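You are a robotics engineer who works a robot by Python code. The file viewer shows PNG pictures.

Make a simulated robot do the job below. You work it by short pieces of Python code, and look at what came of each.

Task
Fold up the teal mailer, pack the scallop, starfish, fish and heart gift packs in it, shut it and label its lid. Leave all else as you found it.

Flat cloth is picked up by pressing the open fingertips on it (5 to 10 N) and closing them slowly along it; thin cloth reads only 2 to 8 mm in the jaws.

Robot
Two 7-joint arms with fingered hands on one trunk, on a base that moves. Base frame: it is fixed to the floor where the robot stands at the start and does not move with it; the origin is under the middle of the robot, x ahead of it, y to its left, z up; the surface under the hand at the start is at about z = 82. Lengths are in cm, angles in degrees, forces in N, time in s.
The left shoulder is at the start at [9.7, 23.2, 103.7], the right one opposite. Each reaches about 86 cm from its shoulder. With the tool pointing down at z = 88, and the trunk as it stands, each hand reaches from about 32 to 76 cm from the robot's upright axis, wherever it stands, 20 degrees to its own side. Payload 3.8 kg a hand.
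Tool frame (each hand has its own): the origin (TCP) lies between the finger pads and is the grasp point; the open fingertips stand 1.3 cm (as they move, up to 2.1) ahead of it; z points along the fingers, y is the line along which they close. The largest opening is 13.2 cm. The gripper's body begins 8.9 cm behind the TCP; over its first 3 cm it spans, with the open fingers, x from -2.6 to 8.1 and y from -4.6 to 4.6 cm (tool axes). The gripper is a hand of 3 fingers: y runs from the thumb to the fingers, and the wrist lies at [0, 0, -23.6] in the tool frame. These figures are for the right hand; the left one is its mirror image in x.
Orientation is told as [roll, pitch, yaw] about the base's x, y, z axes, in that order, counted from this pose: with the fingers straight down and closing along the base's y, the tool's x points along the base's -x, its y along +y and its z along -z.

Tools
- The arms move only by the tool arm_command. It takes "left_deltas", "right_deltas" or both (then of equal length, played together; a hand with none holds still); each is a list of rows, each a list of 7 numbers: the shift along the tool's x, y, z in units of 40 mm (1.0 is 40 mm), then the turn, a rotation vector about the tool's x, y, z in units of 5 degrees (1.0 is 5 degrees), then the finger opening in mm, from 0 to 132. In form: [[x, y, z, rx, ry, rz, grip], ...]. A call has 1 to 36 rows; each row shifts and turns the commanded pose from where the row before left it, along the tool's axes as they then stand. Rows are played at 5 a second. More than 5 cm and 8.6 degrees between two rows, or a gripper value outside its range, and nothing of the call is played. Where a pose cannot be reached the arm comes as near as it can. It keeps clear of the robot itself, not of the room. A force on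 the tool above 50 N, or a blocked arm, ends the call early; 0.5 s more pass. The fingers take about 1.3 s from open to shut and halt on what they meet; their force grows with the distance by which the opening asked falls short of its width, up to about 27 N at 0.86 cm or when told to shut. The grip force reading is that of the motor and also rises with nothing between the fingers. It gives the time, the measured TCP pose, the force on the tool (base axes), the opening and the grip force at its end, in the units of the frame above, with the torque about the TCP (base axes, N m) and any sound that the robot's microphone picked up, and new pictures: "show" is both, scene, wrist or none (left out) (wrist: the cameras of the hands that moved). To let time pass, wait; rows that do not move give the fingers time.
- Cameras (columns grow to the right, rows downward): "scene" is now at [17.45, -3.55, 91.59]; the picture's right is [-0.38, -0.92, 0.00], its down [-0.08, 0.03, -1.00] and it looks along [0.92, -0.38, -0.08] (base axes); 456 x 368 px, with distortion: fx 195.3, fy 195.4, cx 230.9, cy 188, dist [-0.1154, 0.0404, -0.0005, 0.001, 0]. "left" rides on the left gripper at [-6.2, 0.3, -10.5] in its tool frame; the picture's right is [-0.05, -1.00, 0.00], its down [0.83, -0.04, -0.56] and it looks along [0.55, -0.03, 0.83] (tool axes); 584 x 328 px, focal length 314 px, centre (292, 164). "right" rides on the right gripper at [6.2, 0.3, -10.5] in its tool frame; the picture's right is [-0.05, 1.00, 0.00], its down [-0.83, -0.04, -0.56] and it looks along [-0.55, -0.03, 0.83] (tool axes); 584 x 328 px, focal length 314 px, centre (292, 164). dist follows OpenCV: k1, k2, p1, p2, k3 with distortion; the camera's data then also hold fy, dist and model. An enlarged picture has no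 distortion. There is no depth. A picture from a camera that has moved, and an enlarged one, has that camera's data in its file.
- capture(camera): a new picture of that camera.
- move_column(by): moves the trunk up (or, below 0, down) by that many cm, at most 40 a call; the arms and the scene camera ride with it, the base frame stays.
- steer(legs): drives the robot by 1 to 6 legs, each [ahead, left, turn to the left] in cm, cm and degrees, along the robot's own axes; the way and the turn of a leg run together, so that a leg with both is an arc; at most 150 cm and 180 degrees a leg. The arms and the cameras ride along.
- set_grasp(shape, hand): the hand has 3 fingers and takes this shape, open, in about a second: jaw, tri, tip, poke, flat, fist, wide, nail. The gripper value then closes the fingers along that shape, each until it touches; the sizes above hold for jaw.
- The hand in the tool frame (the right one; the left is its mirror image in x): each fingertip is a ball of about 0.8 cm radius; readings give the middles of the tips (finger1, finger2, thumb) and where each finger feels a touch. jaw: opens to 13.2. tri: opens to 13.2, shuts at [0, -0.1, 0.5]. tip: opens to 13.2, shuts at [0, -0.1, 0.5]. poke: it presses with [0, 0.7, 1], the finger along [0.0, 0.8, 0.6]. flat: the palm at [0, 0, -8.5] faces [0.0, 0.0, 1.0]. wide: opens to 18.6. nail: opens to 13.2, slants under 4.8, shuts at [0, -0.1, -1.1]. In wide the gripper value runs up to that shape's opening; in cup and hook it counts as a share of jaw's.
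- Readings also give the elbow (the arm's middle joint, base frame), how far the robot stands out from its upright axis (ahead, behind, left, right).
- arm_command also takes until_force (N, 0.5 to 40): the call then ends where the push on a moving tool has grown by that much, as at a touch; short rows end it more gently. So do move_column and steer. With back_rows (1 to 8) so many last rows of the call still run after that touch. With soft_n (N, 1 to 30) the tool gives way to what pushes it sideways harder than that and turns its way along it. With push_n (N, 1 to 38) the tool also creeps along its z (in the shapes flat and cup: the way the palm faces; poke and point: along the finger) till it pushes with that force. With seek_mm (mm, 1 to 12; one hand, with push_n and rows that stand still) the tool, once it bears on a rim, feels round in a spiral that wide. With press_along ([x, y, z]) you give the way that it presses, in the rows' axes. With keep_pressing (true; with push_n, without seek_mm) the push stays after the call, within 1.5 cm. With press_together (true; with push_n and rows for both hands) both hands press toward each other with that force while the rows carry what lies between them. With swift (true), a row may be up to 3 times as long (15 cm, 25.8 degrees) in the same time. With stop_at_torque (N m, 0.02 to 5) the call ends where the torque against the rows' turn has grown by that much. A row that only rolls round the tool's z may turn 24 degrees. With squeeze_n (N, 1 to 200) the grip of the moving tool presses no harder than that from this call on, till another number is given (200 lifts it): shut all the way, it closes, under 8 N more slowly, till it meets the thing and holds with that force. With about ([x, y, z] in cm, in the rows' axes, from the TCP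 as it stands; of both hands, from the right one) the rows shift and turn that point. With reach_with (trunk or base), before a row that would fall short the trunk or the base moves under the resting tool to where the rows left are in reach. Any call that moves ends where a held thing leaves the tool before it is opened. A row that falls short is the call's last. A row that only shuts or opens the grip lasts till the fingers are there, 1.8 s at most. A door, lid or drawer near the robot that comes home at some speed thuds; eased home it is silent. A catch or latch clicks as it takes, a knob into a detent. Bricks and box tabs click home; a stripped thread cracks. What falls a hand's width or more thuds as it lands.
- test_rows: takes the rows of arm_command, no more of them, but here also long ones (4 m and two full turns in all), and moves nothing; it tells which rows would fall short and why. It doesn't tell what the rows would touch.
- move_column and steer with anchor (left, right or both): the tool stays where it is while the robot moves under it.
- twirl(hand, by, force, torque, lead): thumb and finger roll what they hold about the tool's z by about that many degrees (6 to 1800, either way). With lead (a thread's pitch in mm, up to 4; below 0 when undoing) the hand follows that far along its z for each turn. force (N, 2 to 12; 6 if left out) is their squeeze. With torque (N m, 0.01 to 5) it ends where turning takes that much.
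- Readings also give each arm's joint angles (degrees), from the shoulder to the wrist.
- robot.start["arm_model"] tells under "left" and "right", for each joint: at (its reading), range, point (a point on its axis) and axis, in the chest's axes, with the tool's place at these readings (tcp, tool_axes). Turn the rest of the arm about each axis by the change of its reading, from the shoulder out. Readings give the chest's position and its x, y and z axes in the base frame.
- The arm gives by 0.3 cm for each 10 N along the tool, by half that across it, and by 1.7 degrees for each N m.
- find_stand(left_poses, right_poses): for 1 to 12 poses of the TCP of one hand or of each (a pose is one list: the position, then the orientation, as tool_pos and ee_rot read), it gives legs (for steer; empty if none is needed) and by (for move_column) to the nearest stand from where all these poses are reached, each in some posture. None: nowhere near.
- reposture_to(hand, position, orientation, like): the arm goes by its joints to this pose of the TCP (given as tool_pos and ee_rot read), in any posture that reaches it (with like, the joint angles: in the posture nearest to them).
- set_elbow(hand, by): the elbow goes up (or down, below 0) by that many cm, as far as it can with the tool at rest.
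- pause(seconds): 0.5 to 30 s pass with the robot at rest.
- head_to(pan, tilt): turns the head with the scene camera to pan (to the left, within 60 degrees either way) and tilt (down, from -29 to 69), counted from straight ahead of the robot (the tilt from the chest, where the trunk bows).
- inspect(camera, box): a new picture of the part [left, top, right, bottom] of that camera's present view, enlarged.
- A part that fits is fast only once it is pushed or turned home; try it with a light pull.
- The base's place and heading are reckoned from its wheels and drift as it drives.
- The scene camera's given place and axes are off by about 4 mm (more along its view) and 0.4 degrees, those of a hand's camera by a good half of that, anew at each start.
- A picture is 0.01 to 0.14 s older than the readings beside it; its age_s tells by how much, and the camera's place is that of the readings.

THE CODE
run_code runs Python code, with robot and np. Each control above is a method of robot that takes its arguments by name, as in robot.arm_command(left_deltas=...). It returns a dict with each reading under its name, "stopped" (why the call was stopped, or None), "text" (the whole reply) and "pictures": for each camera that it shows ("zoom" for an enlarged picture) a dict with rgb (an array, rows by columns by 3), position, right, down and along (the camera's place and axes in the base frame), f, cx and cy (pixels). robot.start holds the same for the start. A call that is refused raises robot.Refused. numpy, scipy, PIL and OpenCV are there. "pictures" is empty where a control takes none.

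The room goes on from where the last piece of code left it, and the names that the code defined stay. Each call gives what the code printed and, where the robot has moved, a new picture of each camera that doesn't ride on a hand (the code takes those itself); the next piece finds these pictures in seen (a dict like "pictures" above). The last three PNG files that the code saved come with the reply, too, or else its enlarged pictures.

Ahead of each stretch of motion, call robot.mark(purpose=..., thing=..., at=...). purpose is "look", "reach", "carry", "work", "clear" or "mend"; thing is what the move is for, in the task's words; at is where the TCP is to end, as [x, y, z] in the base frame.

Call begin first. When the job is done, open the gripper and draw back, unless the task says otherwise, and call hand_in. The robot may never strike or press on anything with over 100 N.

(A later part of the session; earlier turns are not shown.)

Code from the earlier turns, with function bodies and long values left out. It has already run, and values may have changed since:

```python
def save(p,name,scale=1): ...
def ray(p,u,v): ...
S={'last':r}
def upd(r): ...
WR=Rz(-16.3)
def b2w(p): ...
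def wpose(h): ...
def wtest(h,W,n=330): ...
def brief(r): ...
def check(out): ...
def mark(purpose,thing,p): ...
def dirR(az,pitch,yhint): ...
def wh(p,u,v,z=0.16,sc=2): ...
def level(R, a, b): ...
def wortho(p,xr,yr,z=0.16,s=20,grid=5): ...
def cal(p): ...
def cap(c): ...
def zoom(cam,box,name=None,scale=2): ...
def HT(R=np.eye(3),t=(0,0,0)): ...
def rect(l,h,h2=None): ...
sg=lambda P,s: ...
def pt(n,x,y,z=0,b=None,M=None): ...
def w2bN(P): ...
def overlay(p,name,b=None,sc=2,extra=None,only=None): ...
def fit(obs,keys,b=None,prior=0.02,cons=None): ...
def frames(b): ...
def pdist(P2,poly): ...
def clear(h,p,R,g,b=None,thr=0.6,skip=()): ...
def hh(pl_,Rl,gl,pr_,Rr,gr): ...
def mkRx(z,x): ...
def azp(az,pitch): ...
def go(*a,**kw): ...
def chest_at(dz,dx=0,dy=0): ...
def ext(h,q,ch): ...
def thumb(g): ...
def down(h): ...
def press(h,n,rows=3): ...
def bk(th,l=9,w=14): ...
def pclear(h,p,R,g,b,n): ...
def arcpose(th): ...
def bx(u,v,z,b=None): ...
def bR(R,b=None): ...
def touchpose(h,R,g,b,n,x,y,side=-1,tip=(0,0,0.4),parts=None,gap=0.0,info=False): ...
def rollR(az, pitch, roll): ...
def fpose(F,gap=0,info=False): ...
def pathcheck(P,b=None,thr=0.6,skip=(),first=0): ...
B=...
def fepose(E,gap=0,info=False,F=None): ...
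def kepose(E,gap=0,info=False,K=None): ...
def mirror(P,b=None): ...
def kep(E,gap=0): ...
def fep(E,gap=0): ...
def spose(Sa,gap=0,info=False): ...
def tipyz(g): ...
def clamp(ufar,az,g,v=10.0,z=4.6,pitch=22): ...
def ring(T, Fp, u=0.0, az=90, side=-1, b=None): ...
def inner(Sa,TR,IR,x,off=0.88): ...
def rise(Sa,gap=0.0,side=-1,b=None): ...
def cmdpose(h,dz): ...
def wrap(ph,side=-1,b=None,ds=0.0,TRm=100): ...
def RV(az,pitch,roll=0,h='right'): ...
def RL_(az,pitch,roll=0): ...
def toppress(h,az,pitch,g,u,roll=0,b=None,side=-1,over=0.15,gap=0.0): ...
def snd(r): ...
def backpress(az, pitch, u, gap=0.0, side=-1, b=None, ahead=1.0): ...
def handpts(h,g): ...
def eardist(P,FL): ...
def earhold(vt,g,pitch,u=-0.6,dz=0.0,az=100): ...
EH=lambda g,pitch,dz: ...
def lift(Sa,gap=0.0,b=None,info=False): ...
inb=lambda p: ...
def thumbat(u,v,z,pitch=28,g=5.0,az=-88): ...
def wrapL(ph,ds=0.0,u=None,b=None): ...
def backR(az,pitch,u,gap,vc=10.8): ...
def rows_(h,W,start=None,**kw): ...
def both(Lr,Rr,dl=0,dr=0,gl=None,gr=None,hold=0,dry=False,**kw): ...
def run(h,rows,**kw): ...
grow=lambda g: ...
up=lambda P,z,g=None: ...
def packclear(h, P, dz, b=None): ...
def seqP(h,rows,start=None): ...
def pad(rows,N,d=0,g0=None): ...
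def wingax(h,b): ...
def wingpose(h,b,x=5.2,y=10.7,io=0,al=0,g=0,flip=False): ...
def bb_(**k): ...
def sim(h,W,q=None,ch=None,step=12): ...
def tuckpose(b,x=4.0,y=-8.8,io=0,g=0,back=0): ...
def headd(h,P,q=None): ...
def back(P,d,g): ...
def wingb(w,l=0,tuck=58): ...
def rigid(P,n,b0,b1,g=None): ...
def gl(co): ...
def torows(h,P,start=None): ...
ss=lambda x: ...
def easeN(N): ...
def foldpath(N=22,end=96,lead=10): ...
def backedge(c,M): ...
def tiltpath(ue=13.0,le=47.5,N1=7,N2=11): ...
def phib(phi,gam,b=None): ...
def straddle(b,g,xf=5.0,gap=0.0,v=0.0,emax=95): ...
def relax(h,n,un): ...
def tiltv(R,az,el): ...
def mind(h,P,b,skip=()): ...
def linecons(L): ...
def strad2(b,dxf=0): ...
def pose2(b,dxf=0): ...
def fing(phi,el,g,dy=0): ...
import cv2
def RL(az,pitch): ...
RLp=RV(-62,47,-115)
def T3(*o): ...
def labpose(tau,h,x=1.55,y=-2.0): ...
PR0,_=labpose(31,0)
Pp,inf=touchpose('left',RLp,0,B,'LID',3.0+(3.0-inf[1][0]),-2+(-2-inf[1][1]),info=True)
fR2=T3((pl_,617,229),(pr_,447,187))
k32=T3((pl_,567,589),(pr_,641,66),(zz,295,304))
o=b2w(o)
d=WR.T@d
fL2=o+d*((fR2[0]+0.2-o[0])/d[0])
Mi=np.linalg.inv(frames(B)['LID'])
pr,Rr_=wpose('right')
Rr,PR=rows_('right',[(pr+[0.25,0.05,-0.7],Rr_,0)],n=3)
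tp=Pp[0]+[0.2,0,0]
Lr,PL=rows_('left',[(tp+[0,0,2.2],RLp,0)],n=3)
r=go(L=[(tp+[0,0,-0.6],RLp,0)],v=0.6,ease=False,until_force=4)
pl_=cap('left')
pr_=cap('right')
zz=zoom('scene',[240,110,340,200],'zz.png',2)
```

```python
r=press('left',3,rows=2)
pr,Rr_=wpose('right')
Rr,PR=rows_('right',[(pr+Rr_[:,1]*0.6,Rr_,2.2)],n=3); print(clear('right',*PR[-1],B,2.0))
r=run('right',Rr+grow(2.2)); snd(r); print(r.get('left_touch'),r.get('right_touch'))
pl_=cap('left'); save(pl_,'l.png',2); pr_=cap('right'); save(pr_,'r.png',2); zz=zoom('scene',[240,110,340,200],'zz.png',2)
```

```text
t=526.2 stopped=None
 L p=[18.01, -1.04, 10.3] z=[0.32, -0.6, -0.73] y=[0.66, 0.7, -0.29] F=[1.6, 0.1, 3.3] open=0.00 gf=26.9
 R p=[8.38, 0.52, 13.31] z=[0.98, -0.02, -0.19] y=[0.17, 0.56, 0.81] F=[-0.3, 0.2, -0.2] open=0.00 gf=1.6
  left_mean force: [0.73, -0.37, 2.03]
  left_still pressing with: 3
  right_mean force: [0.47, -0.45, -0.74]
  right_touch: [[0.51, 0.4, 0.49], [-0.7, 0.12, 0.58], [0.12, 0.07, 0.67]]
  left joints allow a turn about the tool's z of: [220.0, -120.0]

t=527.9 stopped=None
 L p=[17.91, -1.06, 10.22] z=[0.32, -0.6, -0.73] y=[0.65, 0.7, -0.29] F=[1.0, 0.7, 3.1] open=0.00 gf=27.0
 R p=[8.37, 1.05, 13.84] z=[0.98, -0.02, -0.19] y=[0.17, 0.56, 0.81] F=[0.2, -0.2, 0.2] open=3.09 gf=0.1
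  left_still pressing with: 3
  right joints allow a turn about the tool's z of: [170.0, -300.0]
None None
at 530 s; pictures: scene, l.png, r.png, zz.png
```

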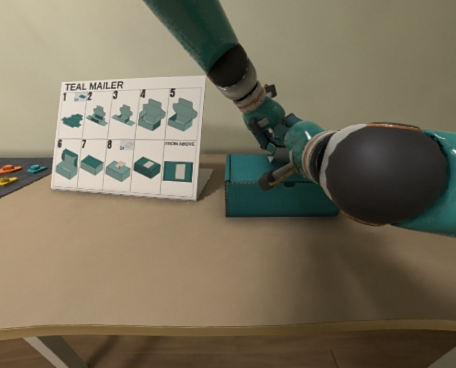

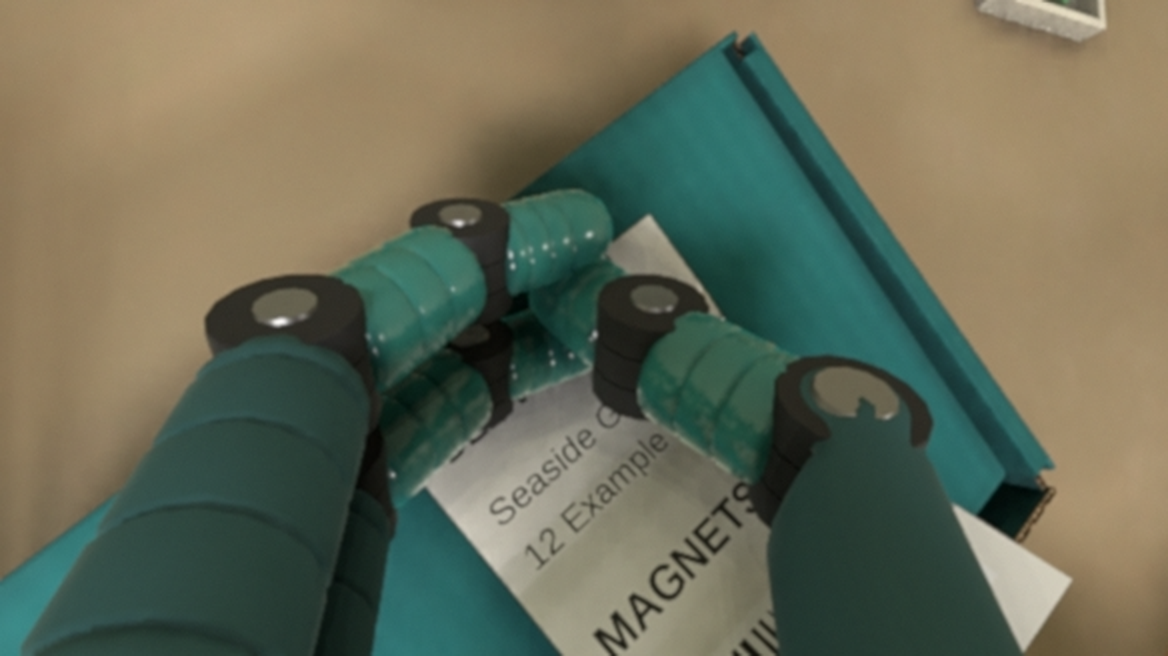

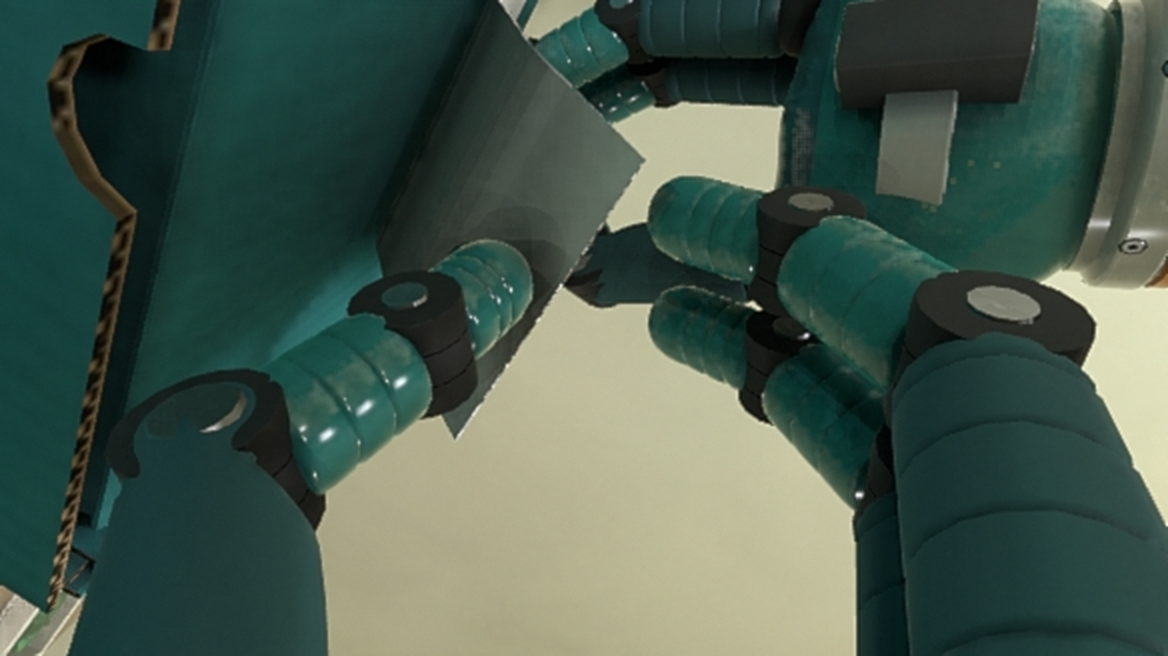

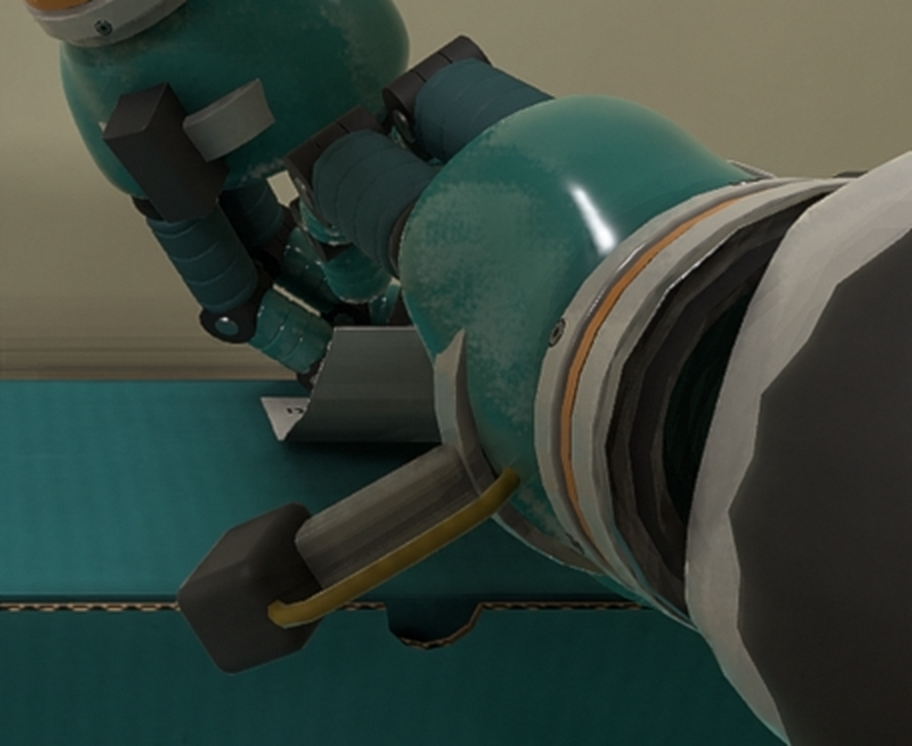

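```python
pr,Rr_=wpose('right')
W=[(pr+[-2.2,-0.3,-0.3],Rr_,2.2),(pr+[-4.4,-1.2,0.0],RV(0,15,-30),2.0),(np.array([3.8,-3.0,15.0]),RV(2,42,-14),1.0),(np.array([6.0,-4.0,15.0]),RV(0,68,0),0)]
P=go(R=W,v=1.3,w=6.5,dry=True); bad=pathcheck(P,thr=0.8); pl,Rl=wpose('left'); print(min(hh(pl,Rl,0,*a)[0] for a in P['right']),min(headd('right',a) for a in P['right']))
if not bad:
    mark('clear','label',W[-1][0])
    r=go(R=W,v=1.3,w=6.5,may_stop=True); snd(r)
pl_=cap('left'); save(pl_,'l.png',2); pr_=cap('right'); save(pr_,'r.png',2); zz=zoom('scene',[215,110,365,222],'zz.png',2)
```

```text
rows 15 test: every row is in reach
right 
2.7 2.8
t=536.1 stopped=None
 L p=[17.91, -1.03, 10.17] z=[0.32, -0.6, -0.73] y=[0.66, 0.7, -0.29] F=[0.6, -1.0, 2.8] open=0.00 gf=26.6
 R p=[6.05, -3.98, 14.94] z=[0.37, 0.0, -0.93] y=[0.93, 0.0, 0.37] F=[-0.0, -0.6, 0.6] open=0.00 gf=1.8
  left_still pressing with: 3
  right joints allow a turn about the tool's z of: [130.0, -240.0]
at 538 s; pictures: scene, l.png, r.png, zz.png
```

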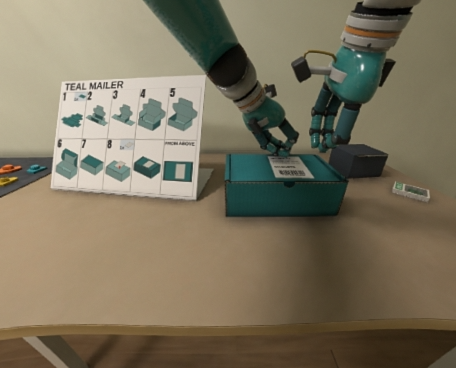

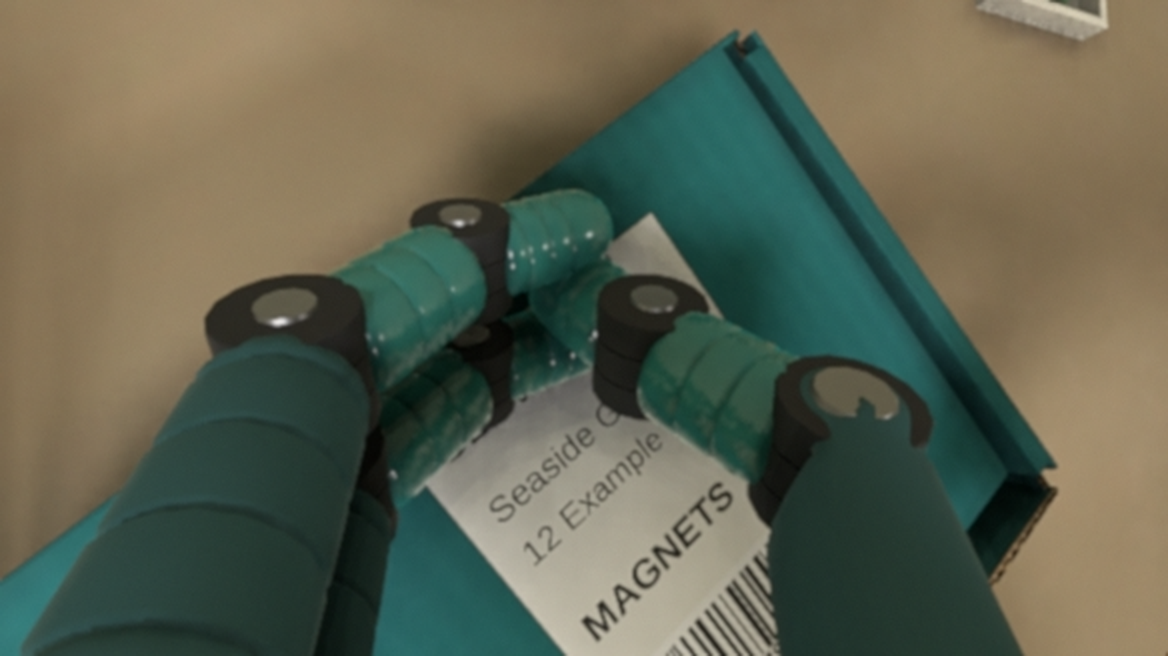

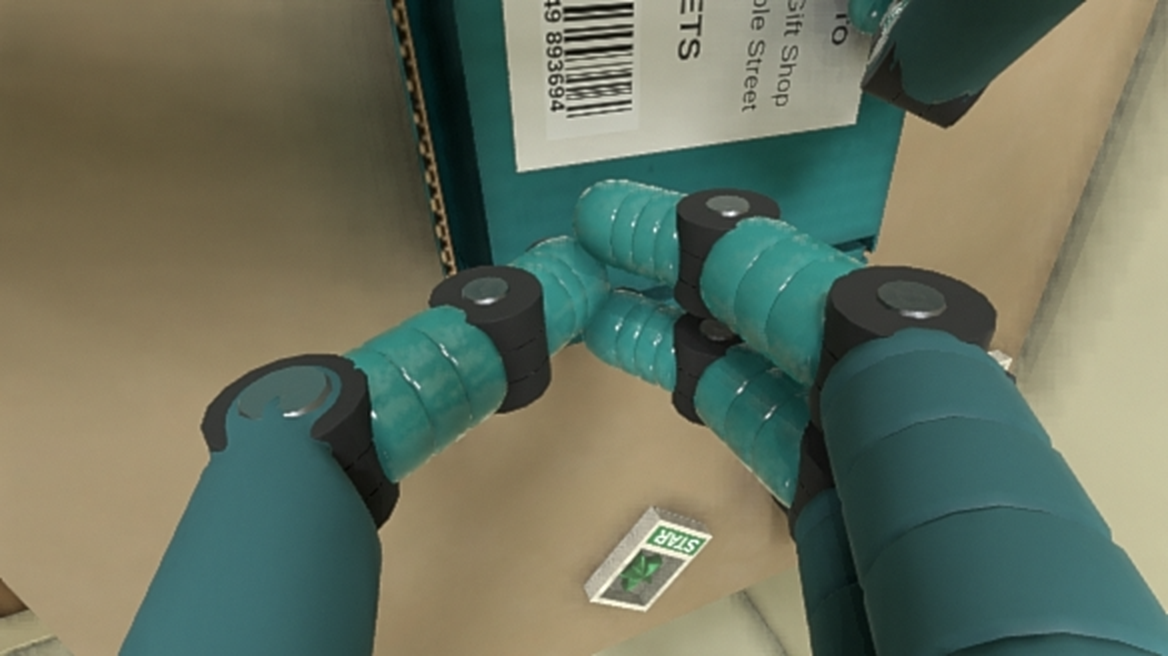

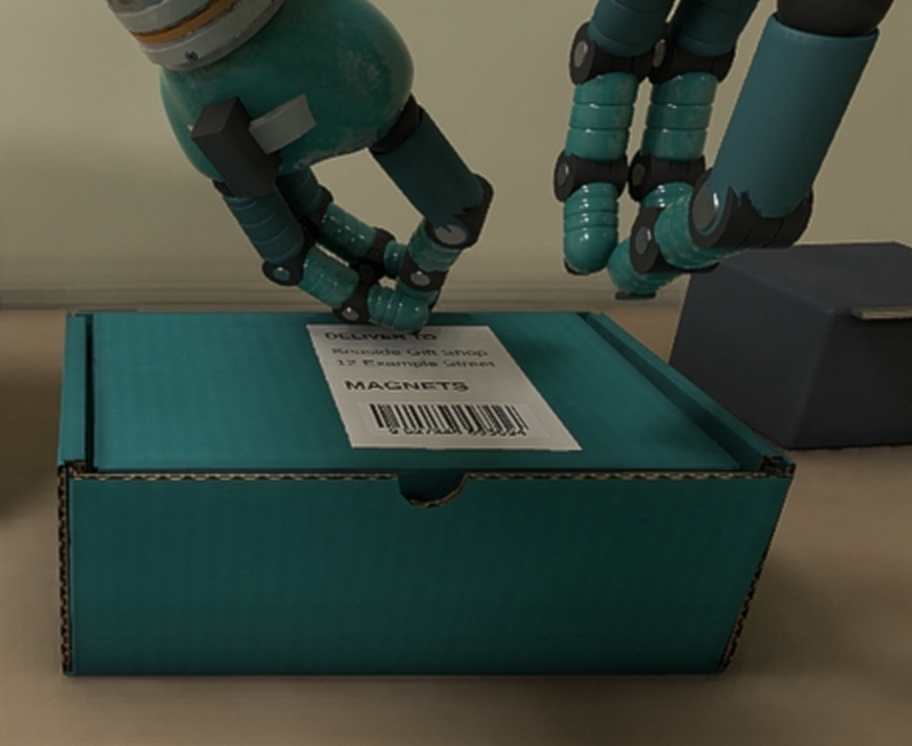

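```python
src=np.float32([(93,314),(582,314),(742,470),(93,471)]); dst=np.float32([(0,10.55),(0,-10.55),(14.65,-10.55),(14.65,10.55)])
Hh=cv2.getPerspectiveTransform(src,dst); lab=cv2.perspectiveTransform(np.float32([[(305,324),(489,326),(581,450),(354,447)]]),Hh)[0]; print(np.round(lab,2),lab.mean(0))
obs=[(zz,2,[('LID',14.65,10.55,93,471),('LID',14.65,-10.55,742,470),('LID',0,10.55,93,315),('F',8.1,-11.5,56,477),('F',8.1,11.5,795,476),('F',0,-11.5,66,674),('F',0,11.5,728,673)]),(pl_,2,[('LID',0,-10.55,729,44),('LID',14.65,-10.55,1005,477)])]
LC=linecons([(pr_,2,'LID',0,900,120),(pr_,2,'TUCK',0,455,1),(pr_,2,'TUCK',0,490,260),(pr_,2,'F',8.1,399,1),(pr_,2,'F',8.1,449,265)])
b=fit(obs,['u','v','yaw','LID','K','F'],b=B,cons=LC); B.update(b)
Mi=np.linalg.inv(frames(B)['LID']); print([np.round((Mi@np.r_[wh(p,u,v,z=zz_),1])[:3],2).tolist() for p,u,v,zz_ in [(pr_,518,172,8.1),(pr_,856,123,8.4),(pl_,652,213,8.4)]])
print(S['last']['right_fingertips'])
```

```text
[[ 1.22  1.62]
 [ 1.46 -6.1 ]
 [13.17 -5.82]
 [12.92  1.77]] [ 7.193537  -2.1331022]
{'u': 12.1, 'v': 1.48, 'yaw': -0.3, 'LID': 97.49, 'K': 84.57, 'F': 88.25} res [0.11 0.29 0.18 0.33 0.22 0.13 0.39 0.11 0.18]
[[13.52, -5.36, -0.28], [1.66, -5.65, -0.15], [2.06, -5.9, -0.17]]
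[[1.23, 0.54, 0.54], [-1.18, 0.49, 0.5], [0.0, -0.49, 0.4]]
at 538 s; pictures: none, as the robot has not moved
```

```python
Rw=bR(RV(0,80))
def wp(x,y,h=0): return (pt('LID',x,y,-0.15)+[0,0,h+0.83]-Rw@np.array([0,0.1,0.48]),Rw,0)
U=[wp(12.2,-3.9),wp(7,-3.9),wp(2.9,-3.9),wp(2.4,-2.0),wp(2.9,-0.15),wp(7,-0.15),wp(12.2,-0.15)]
pl,Rl=wpose('left')
for az,pt_ in [(-62,47),(-62,38),(-70,35),(-55,35)]:
    R=RV(az,pt_,-115); Ph,inf=touchpose('left',R,0,B,'LID',11,7.2,info=True)
    print(az,pt_,np.round(Ph[0],1),inf,min(hh(*Ph,*a) for a in U),clear('left',*Ph,B,0.8),wtest('left',[(pl+[-1,2,3],Rl,0),(Ph[0]+[0,0,2],R,0),Ph])[:60],headd('left',Ph))
print(wtest('right',U)[:60])
```

```text
-62 47 [9.3 8.9 9.9] ('f2T', [11.5, 8.0]) (np.float64(0.4), 'cam', 'cam') LID:f2T- 0.0 WL:f2d+ 0.7 SL:f2m+ 0.7 TL:f2d- 0.4 IL:f2d- 0.4 every row is in reach left fingertips at the last pose, as n 20.5
-62 38 [ 9.2  8.9 10. ] ('f2T', [11.5, 7.9]) (np.float64(2.3), 'cam', 'cam') LID:f2T- 0.0 FL:f2m+ 0.7 WL:f2d+ 0.4 SL:f2m+ 0.3 TL:f2m- 0.1 IL:f2m- 0.1 every row is in reach left fingertips at the last pose, as n 19.9
-70 35 [ 9.3  9.  10. ] ('f2T', [11.4, 7.9]) (np.float64(2.6), 'cam', 'cam') LID:f2T- 0.0 FL:f2m+ 0.7 WL:f2d+ 0.3 SL:f2m- 0.2 TL:f2m- -0.0 IL:f2m- -0.0 every row is in reach left fingertips at the last pose, as n 22.5
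-55 35 [ 9.2  8.9 10. ] ('f2T', [11.5, 7.8]) (np.float64(3.0), 'cam', 'cam') LID:f2T- 0.0 FL:f2m+ 0.5 WL:f2d+ 0.4 SL:f2m- 0.2 TL:f2m- -0.0 IL:f2m- -0.0 every row is in reach left fingertips at the last pose, as n 17.4
right hand would fall short: row 6, 7 (row 6: the arm would
at 541 s; pictures: scene
```

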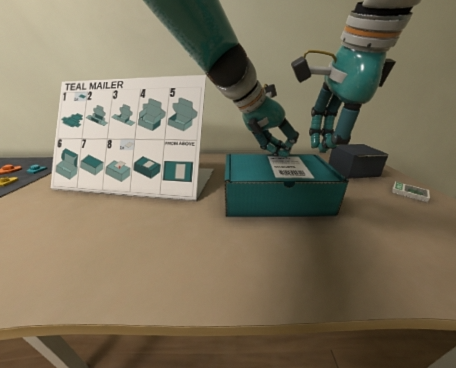

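```python
print(np.round([inb(pt('TL',0.3,y_)) for y_ in (-3,3)],2))
for az,pt_,ro in [(-62,47,-115),(-55,42,-105),(-50,40,-100)]:
    R=RV(az,pt_,ro); tgt=bx(-3,11.3,8.62+0.8)
    T=np.array(S['last']['left_fingertips']); i=np.argmin((T@R.T)[:,2]); Ph=(tgt-R@T[i],R,0)
    print(az,pt_,i,np.round(Ph[0],1),min(hh(*Ph,*a) for a in U),clear('left',*Ph,B,0.8),wtest('left',[(pl+[-1,2,3],Rl,0),(Ph[0]+[0,0,2],R,0),Ph])[:40])
```

```text
[[ 2.98 11.27  8.45]
 [-2.98 11.27  8.45]]
-62 47 1 [ 9.8 12.4 10.4] (np.float64(3.8), 'cam', 'cam') FL:f2T- 0.5 SL:f2T+ -0.0 TL:f2T- -0.0 IL:f2T+ 0.1 every row is in reach left fingertips at
-55 42 1 [ 9.6 12.5 10.5] (np.float64(4.2), 'cam', 'cam') FL:f2T- 0.6 SL:f2T+ 0.0 TL:f2T- 0.0 IL:f2T+ 0.2 every row is in reach left fingertips at
-50 40 1 [ 9.6 12.5 10.5] (np.float64(4.0), 'cam', 'cam') FL:f2T- 0.6 SL:f2T+ 0.0 TL:f2T- 0.0 IL:f2T+ 0.2 every row is in reach left fingertips at
at 544 s; pictures: scene
```

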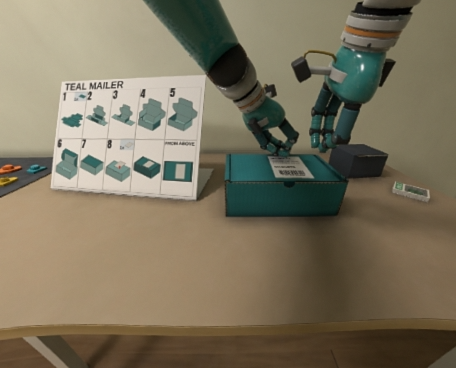

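```python
pl,Rl=wpose('left'); Rw=bR(RV(0,82))
U=[wp(12.2,-3.9),wp(7,-3.9),wp(2.9,-3.9),wp(2.4,-2.0),wp(2.9,-0.15),wp(7,-0.15),wp(12.2,-0.15)]
WL_=[(pl+[-0.5,1.2,3.2],Rl,0),(np.array([9.0,15,17]),RV(-48,49,-108),2.5),(np.array([-1.0,30,18]),RV(-25,52,-100),6)]
Lr,PL=rows_('left',WL_,v=3); H0=wp(12.2,-3.9,0.9)
Rr,PR=rows_('right',[wp(12.5,-4.3,3.2),H0],n=6); N=len(Lr); Rr=pad(Rr,N,d=min(5,N-6)); PR=seqP('right',Rr)
bad=pathcheck({'left':PL,'right':PR},thr=0.5,first=2); print(N,min(headd('left',a) for a in PL))
if not bad:
    mark('reach','label',U[0][0])
    r=both(Lr,Rr)
    print(wtest('right',U)[:120])
    r=go(R=[wp(12.2,-3.9,-0.5)],v=0.5,ease=False,until_force=3,squeeze_n=15); print(r.get('right_touch'))
pr_=cap('right'); save(pr_,'r.png',2); zz=zoom('scene',[215,110,365,222],'zz.png',2)
```

```text
hands 4.5
15 17.7
t=548.2 stopped=None
 L p=[-0.95, 29.98, 17.91] z=[0.56, -0.26, -0.78] y=[0.3, 0.95, -0.1] F=[-0.7, 0.4, 0.3] open=5.97 gf=0.0
 R p=[8.13, -2.32, 10.15] z=[0.14, -0.0, -0.99] y=[0.99, -0.0, 0.14] F=[0.3, -0.1, -0.5] open=0.00 gf=2.4
  left joints allow a turn about the tool's z of: [190.0, -190.0]
  right joints allow a turn about the tool's z of: [130.0, -220.0]
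every row is in reach right fingertips at the last pose, as now bent (base frame): [[52.8, -14.4, 91.0], [52.2, -16.7, 9
t=549.4 stopped=stopped in row 3 (right hand): the force on the tool changed by as much as was asked; the commanded pose now lies on the row's line, as far along as the tool got
 L p=[-0.97, 29.94, 17.9] z=[0.56, -0.26, -0.79] y=[0.3, 0.95, -0.1] F=[0.7, 0.3, -1.1] open=5.97 gf=0.0
 R p=[8.29, -2.44, 9.4] z=[0.14, -0.0, -0.99] y=[0.99, -0.01, 0.14] F=[0.6, 0.4, 1.3] open=0.00 gf=14.4
  right joints allow a turn about the tool's z of: [140.0, -220.0]
  stopped in row 3 (right hand): the force on the tool changed by as much as was asked; the commanded pose now lies on the row's line, as far along as the tool got
None
at 549 s; pictures: scene, r.png, zz.png
```

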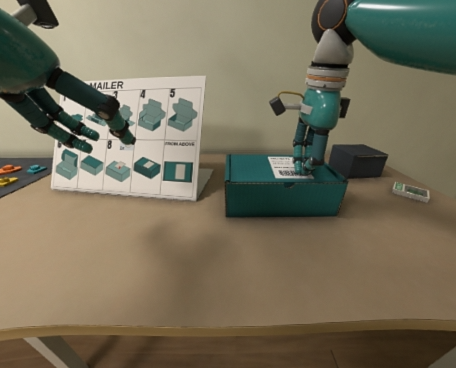

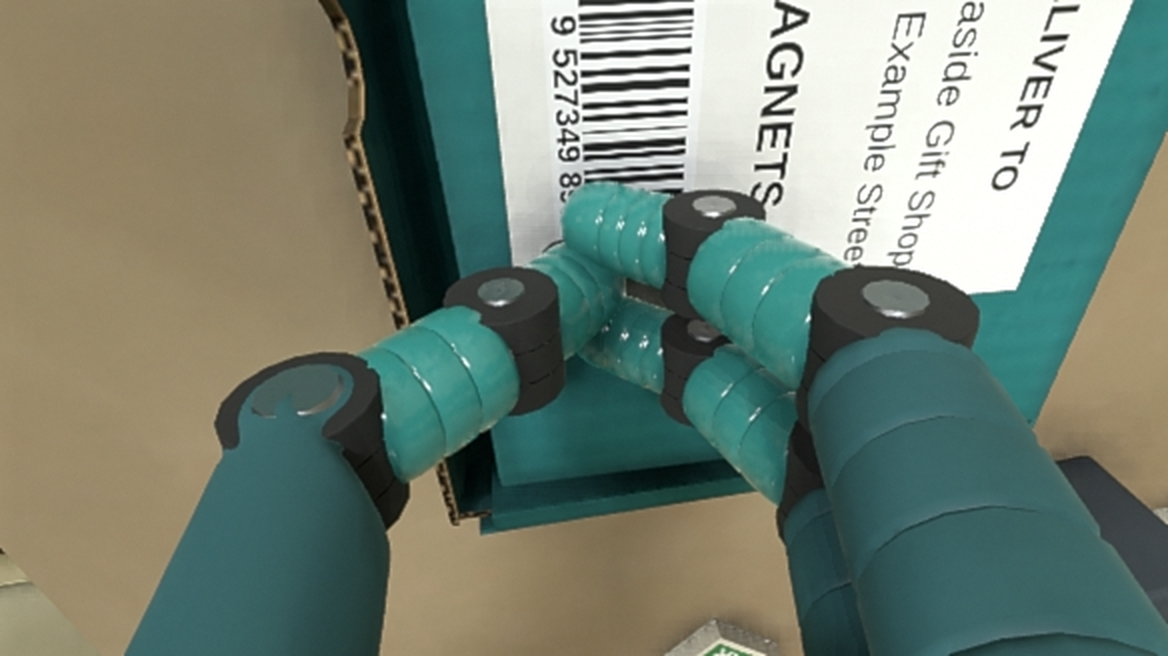

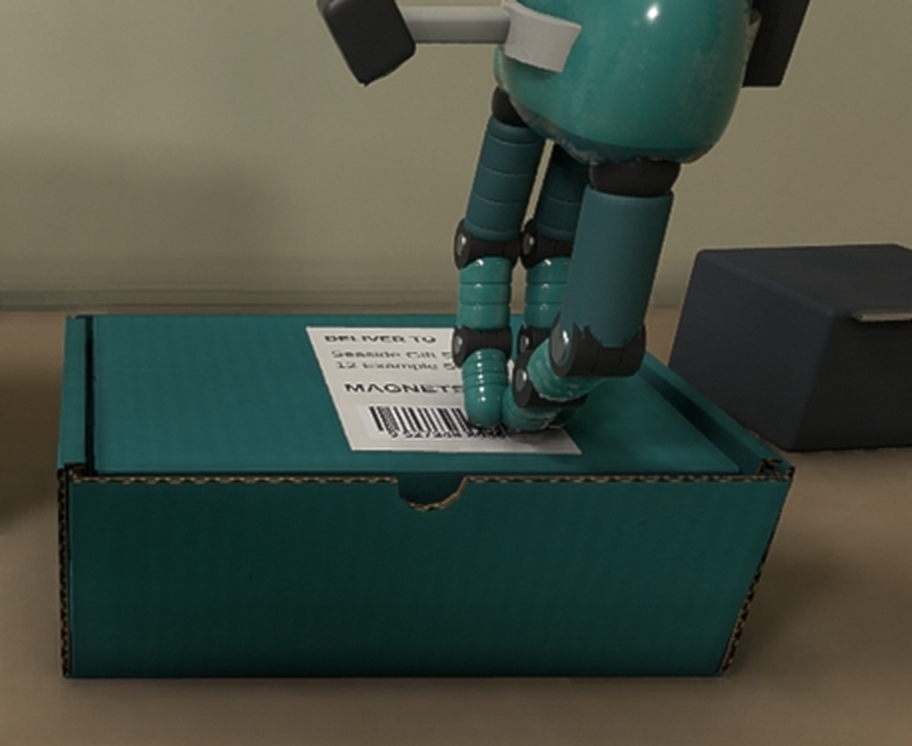

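```python
pr,Rr_=wpose('right'); off=np.array([0,0,pr[2]-U[0][0][2]-0.05])
W=[(P[0]+off,Rr_,0) for P in U[1:3]]
Rr,PR=rows_('right',W,v=1.3)
mark('work','label',W[-1][0])
r=run('right',grow(0)+Rr,push_n=5,press_along=down('right')); snd(r); print(r.get('right_touch'))
pr_=cap('right'); overlay(pr_,'r.png',B,2); zz=zoom('scene',[215,110,365,222],'zz.png',2)
```

```text
t=551.9 stopped=None
 L p=[-0.94, 30.04, 17.96] z=[0.56, -0.26, -0.79] y=[0.3, 0.95, -0.1] F=[0.2, -0.2, -0.3] open=5.97 gf=0.1
 R p=[17.15, -2.29, 9.79] z=[0.14, -0.0, -0.99] y=[0.99, -0.01, 0.14] F=[-2.3, 1.5, 6.4] open=0.00 gf=14.7
  right joints allow a turn about the tool's z of: [150.0, -200.0]
None
at 552 s; pictures: scene, r.png, zz.png
```

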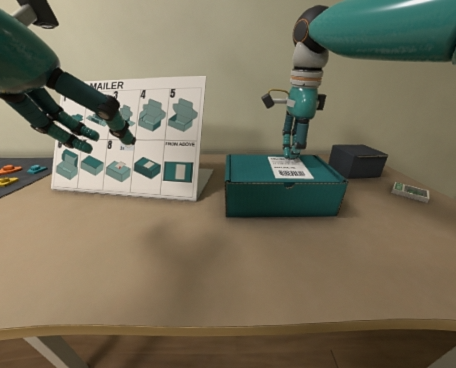

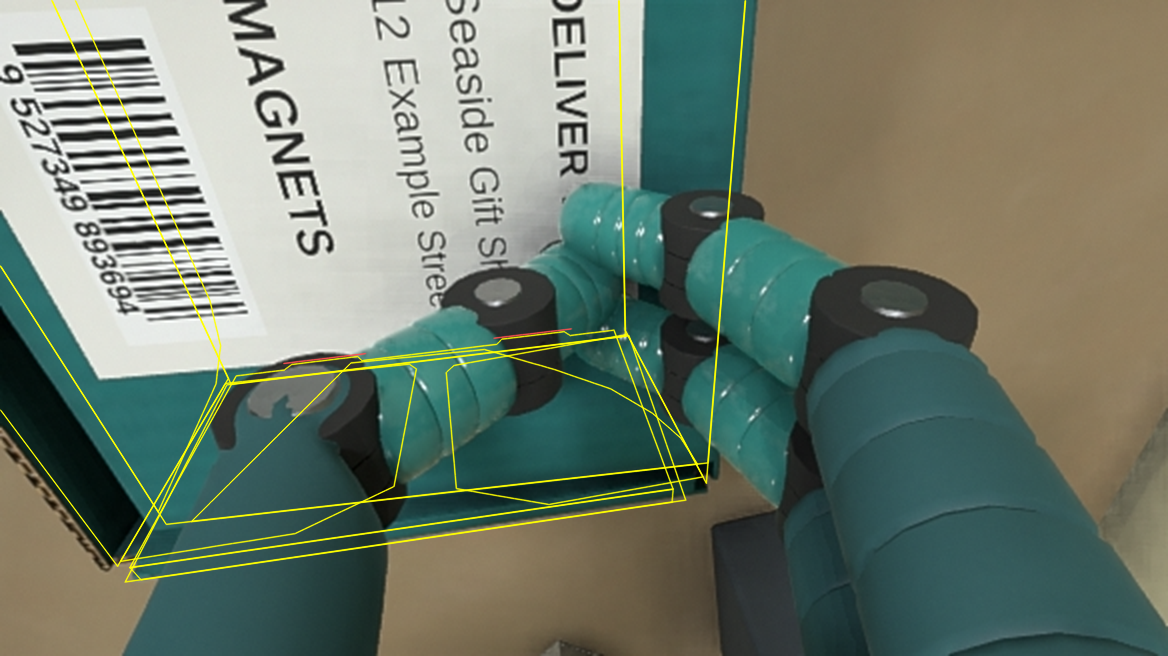

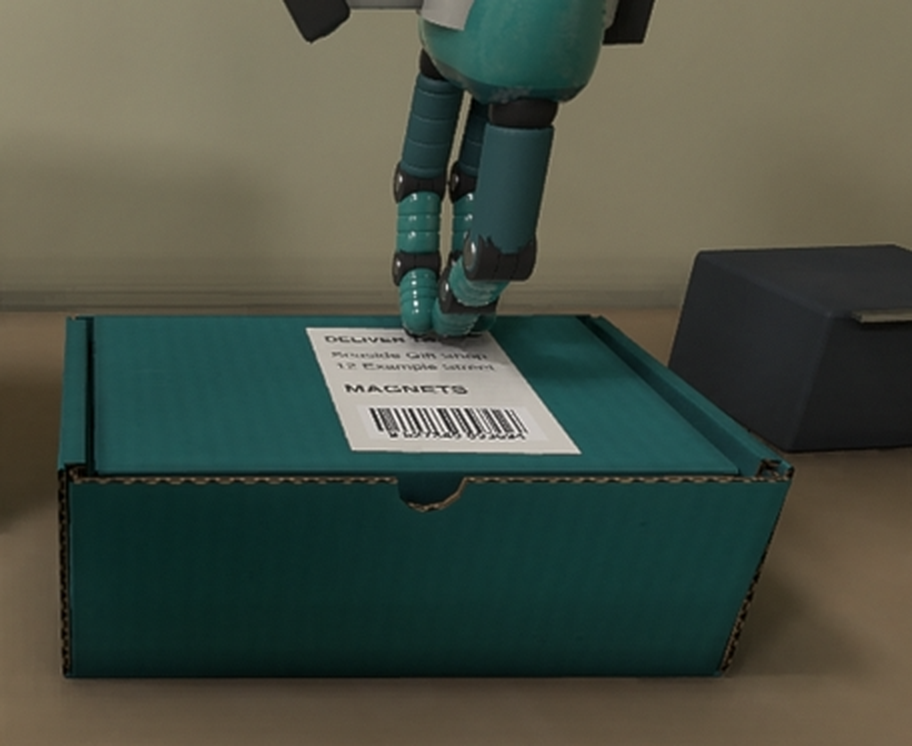

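```python
pr,Rr_=wpose('right'); off=np.array([0,0,pr[2]-U[2][0][2]])
U2=[wp(2.5,-2.0),wp(2.9,-0.1),wp(7,-0.1),wp(12.3,-0.1)]
W=[(P[0]+off,Rr_,0) for P in U2]
Rr,PR=rows_('right',W,v=1.3)
mark('work','label',W[-1][0])
r=run('right',Rr,push_n=5,press_along=down('right')); snd(r)
pr_=cap('right'); save(pr_,'r.png',2); zz=zoom('scene',[215,110,365,222],'zz.png',2)
```

```text
t=554.8 stopped=None
 L p=[-0.89, 30.03, 17.98] z=[0.56, -0.26, -0.78] y=[0.3, 0.95, -0.1] F=[0.1, 0.0, -0.9] open=5.97 gf=0.2
 R p=[8.03, 1.31, 9.31] z=[0.15, -0.0, -0.99] y=[0.99, -0.01, 0.15] F=[1.7, 0.2, 4.6] open=0.00 gf=15.2
  right joints allow a turn about the tool's z of: [130.0, -230.0]
at 555 s; pictures: scene, r.png, zz.png
```

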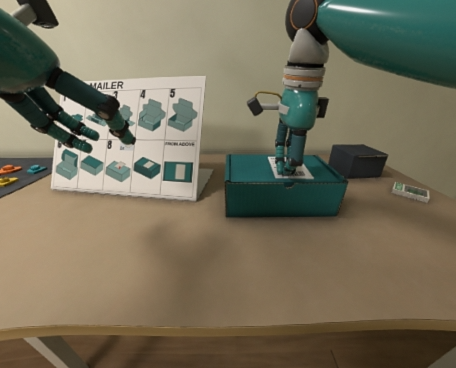

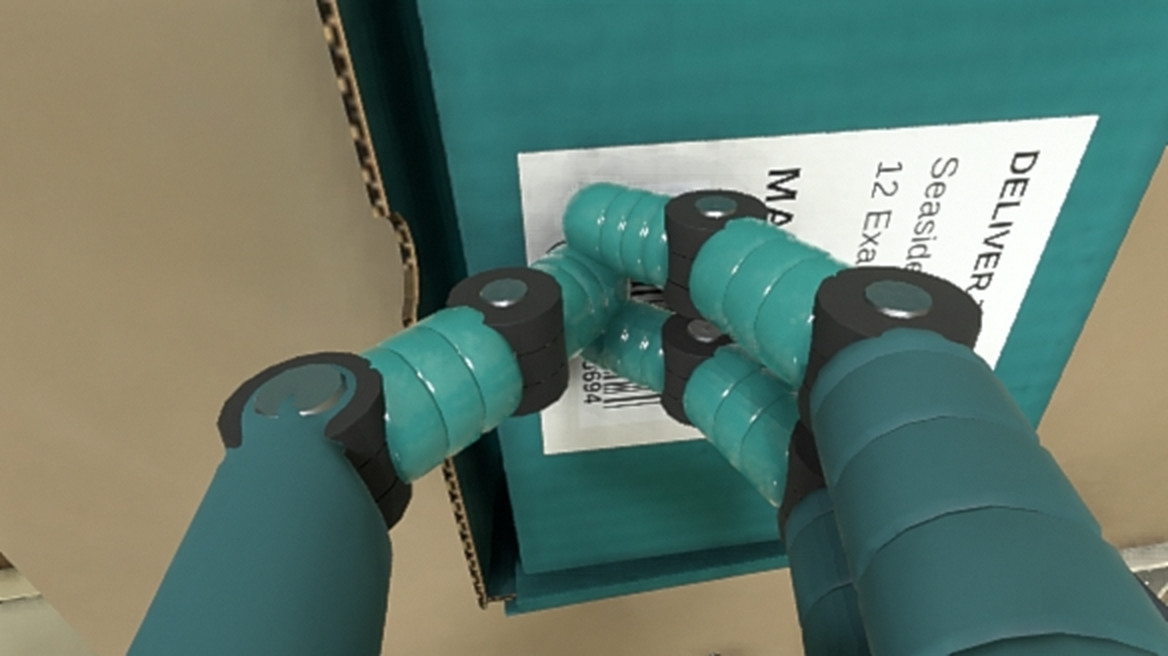

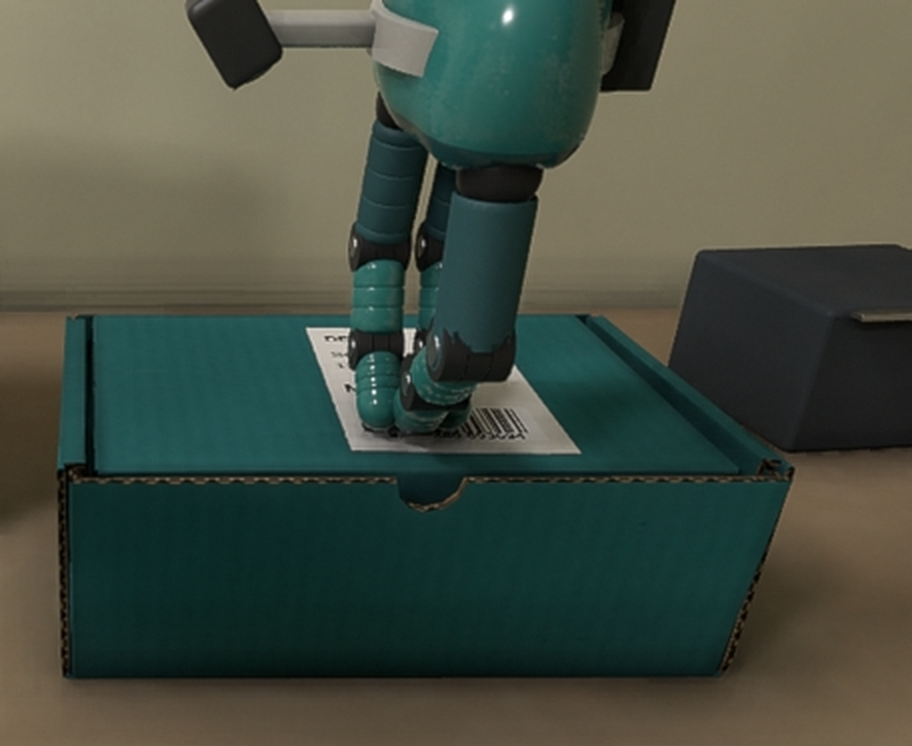

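```python
pr,Rr_=wpose('right')
W=[(pr+[-0.3,-0.5,4],Rr_,1.0),(np.array([3.0,-9,18]),RV(3,70),5),(np.array([-3.0,-19,19]),RV(8,58),8)]
P=go(R=W,v=3,dry=True); bad=pathcheck(P,thr=0.5,first=1); print(min(headd('right',a) for a in P['right']))
if not bad:
    mark('clear','teal mailer',W[-1][0])
    r=go(R=W,v=3,may_stop=True); snd(r)
zz=zoom('scene',[215,120,365,226],'zz.png',2); pl_=cap('left'); save(pl_,'l.png',2); pr_=cap('right'); save(pr_,'r.png',2)
```

```text
rows 11 test: every row is in reach
right 
20.9
t=557.5 stopped=None
 L p=[-0.88, 30.03, 17.93] z=[0.56, -0.26, -0.78] y=[0.3, 0.95, -0.1] F=[-0.4, 0.6, 0.3] open=5.95 gf=0.2
 R p=[-2.97, -19.04, 18.94] z=[0.52, 0.08, -0.85] y=[0.84, 0.12, 0.52] F=[-0.2, 0.1, 0.8] open=7.94 gf=0.0
  right joints allow a turn about the tool's z of: [140.0, -220.0]
at 557 s; pictures: scene, zz.png, l.png, r.png
```

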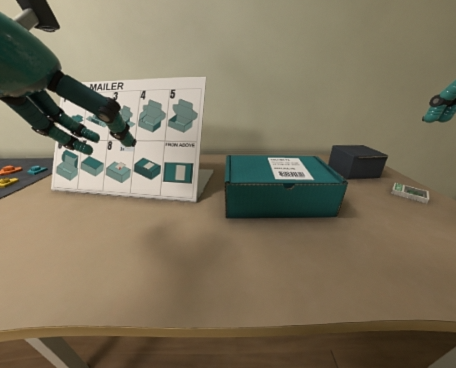

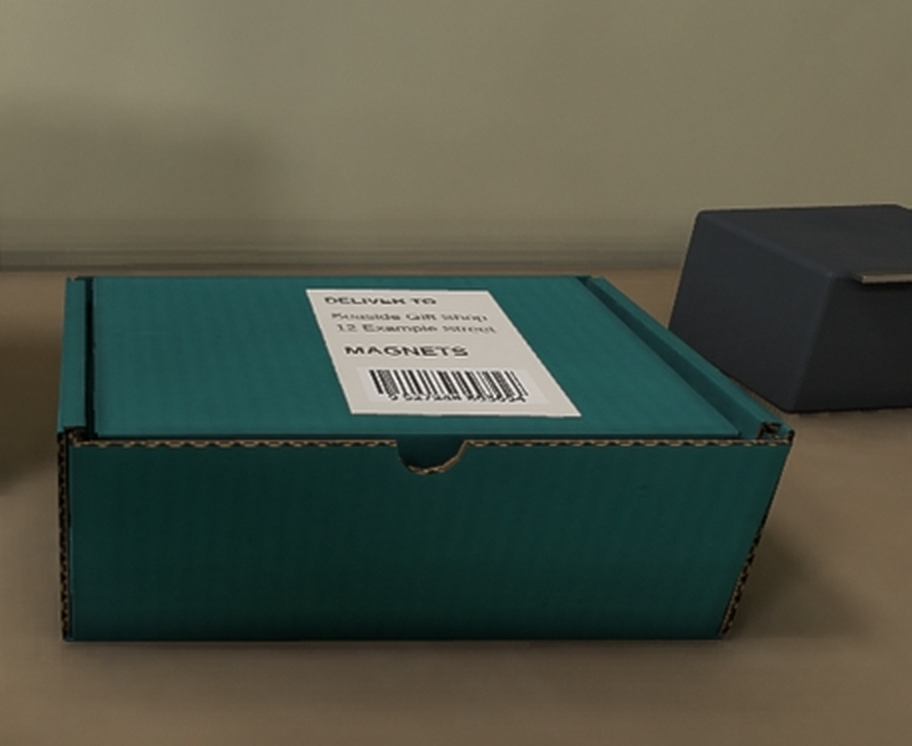

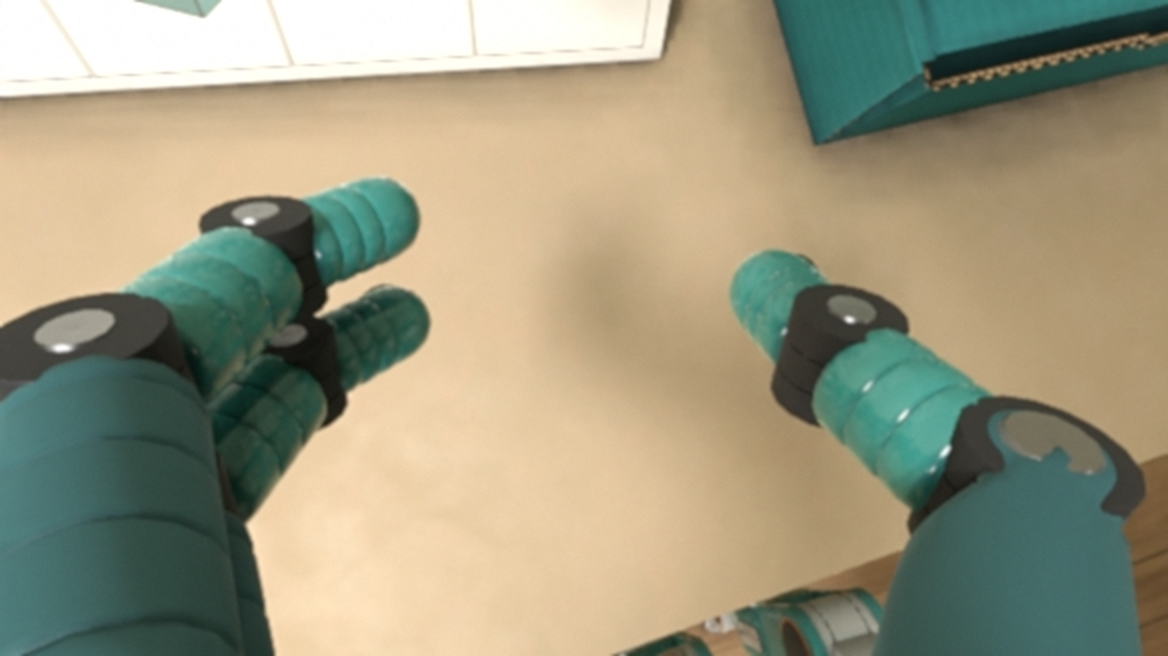

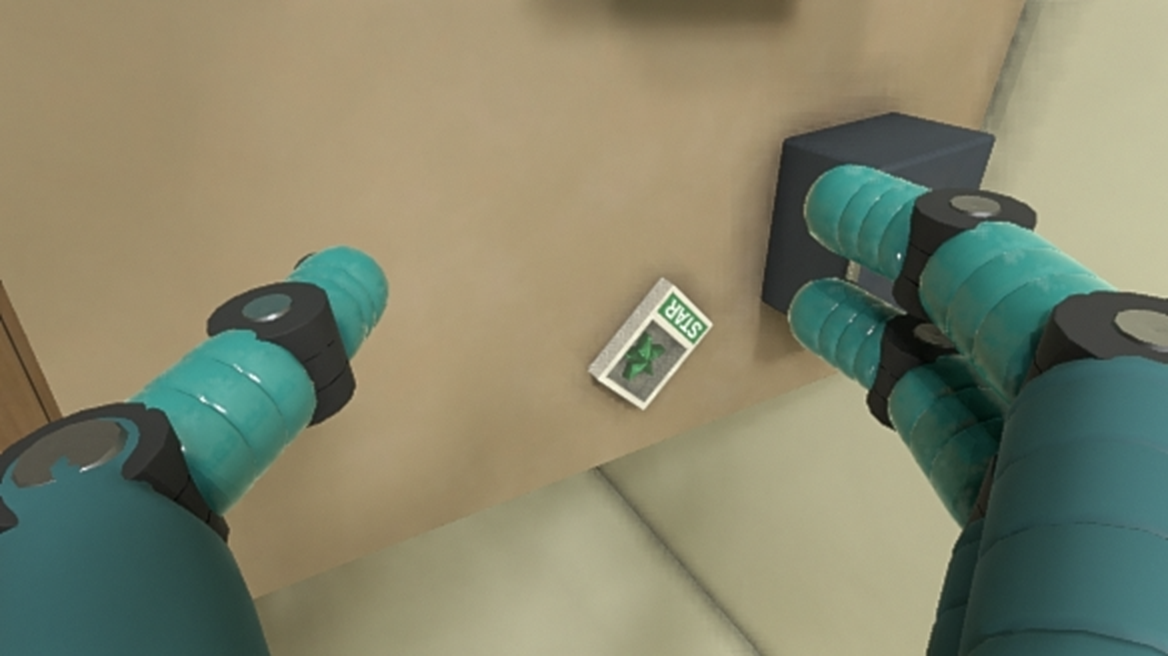

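```python
za=zoom('scene',[215,140,365,226])
r=upd(robot.pause(seconds=6)); snd(r)
zb=zoom('scene',[215,140,365,226],'zb.png',2)
def edge(p):
    g=p['rgb'][:,:,1].astype(float); return g
a,c_=edge(za),edge(zb); print(cv2.phaseCorrelate(a,c_), np.abs(cv2.GaussianBlur(a,(0,0),2)/a.mean()-cv2.GaussianBlur(c_,(0,0),2)/c_.mean()).max())
c=np.array([wh(pr_,*q,z=1.38) for q in [(672,283),(713,324),(644,409),(595,377)]]); print('star',c.mean(0))
print('disp foot',wh(zoom('scene',[335,128,400,182],'zd.png',2),170,683,z=0))
```

```text
((0.0013774109340829455, 0.48147356234028393), 0.9471146203151044) 0.05091350022920138
star [ 14.61  -34.695   1.38 ]
disp foot [ 24.29 -23.47   0.  ]
at 563 s; pictures: scene, zb.png, zd.png
```

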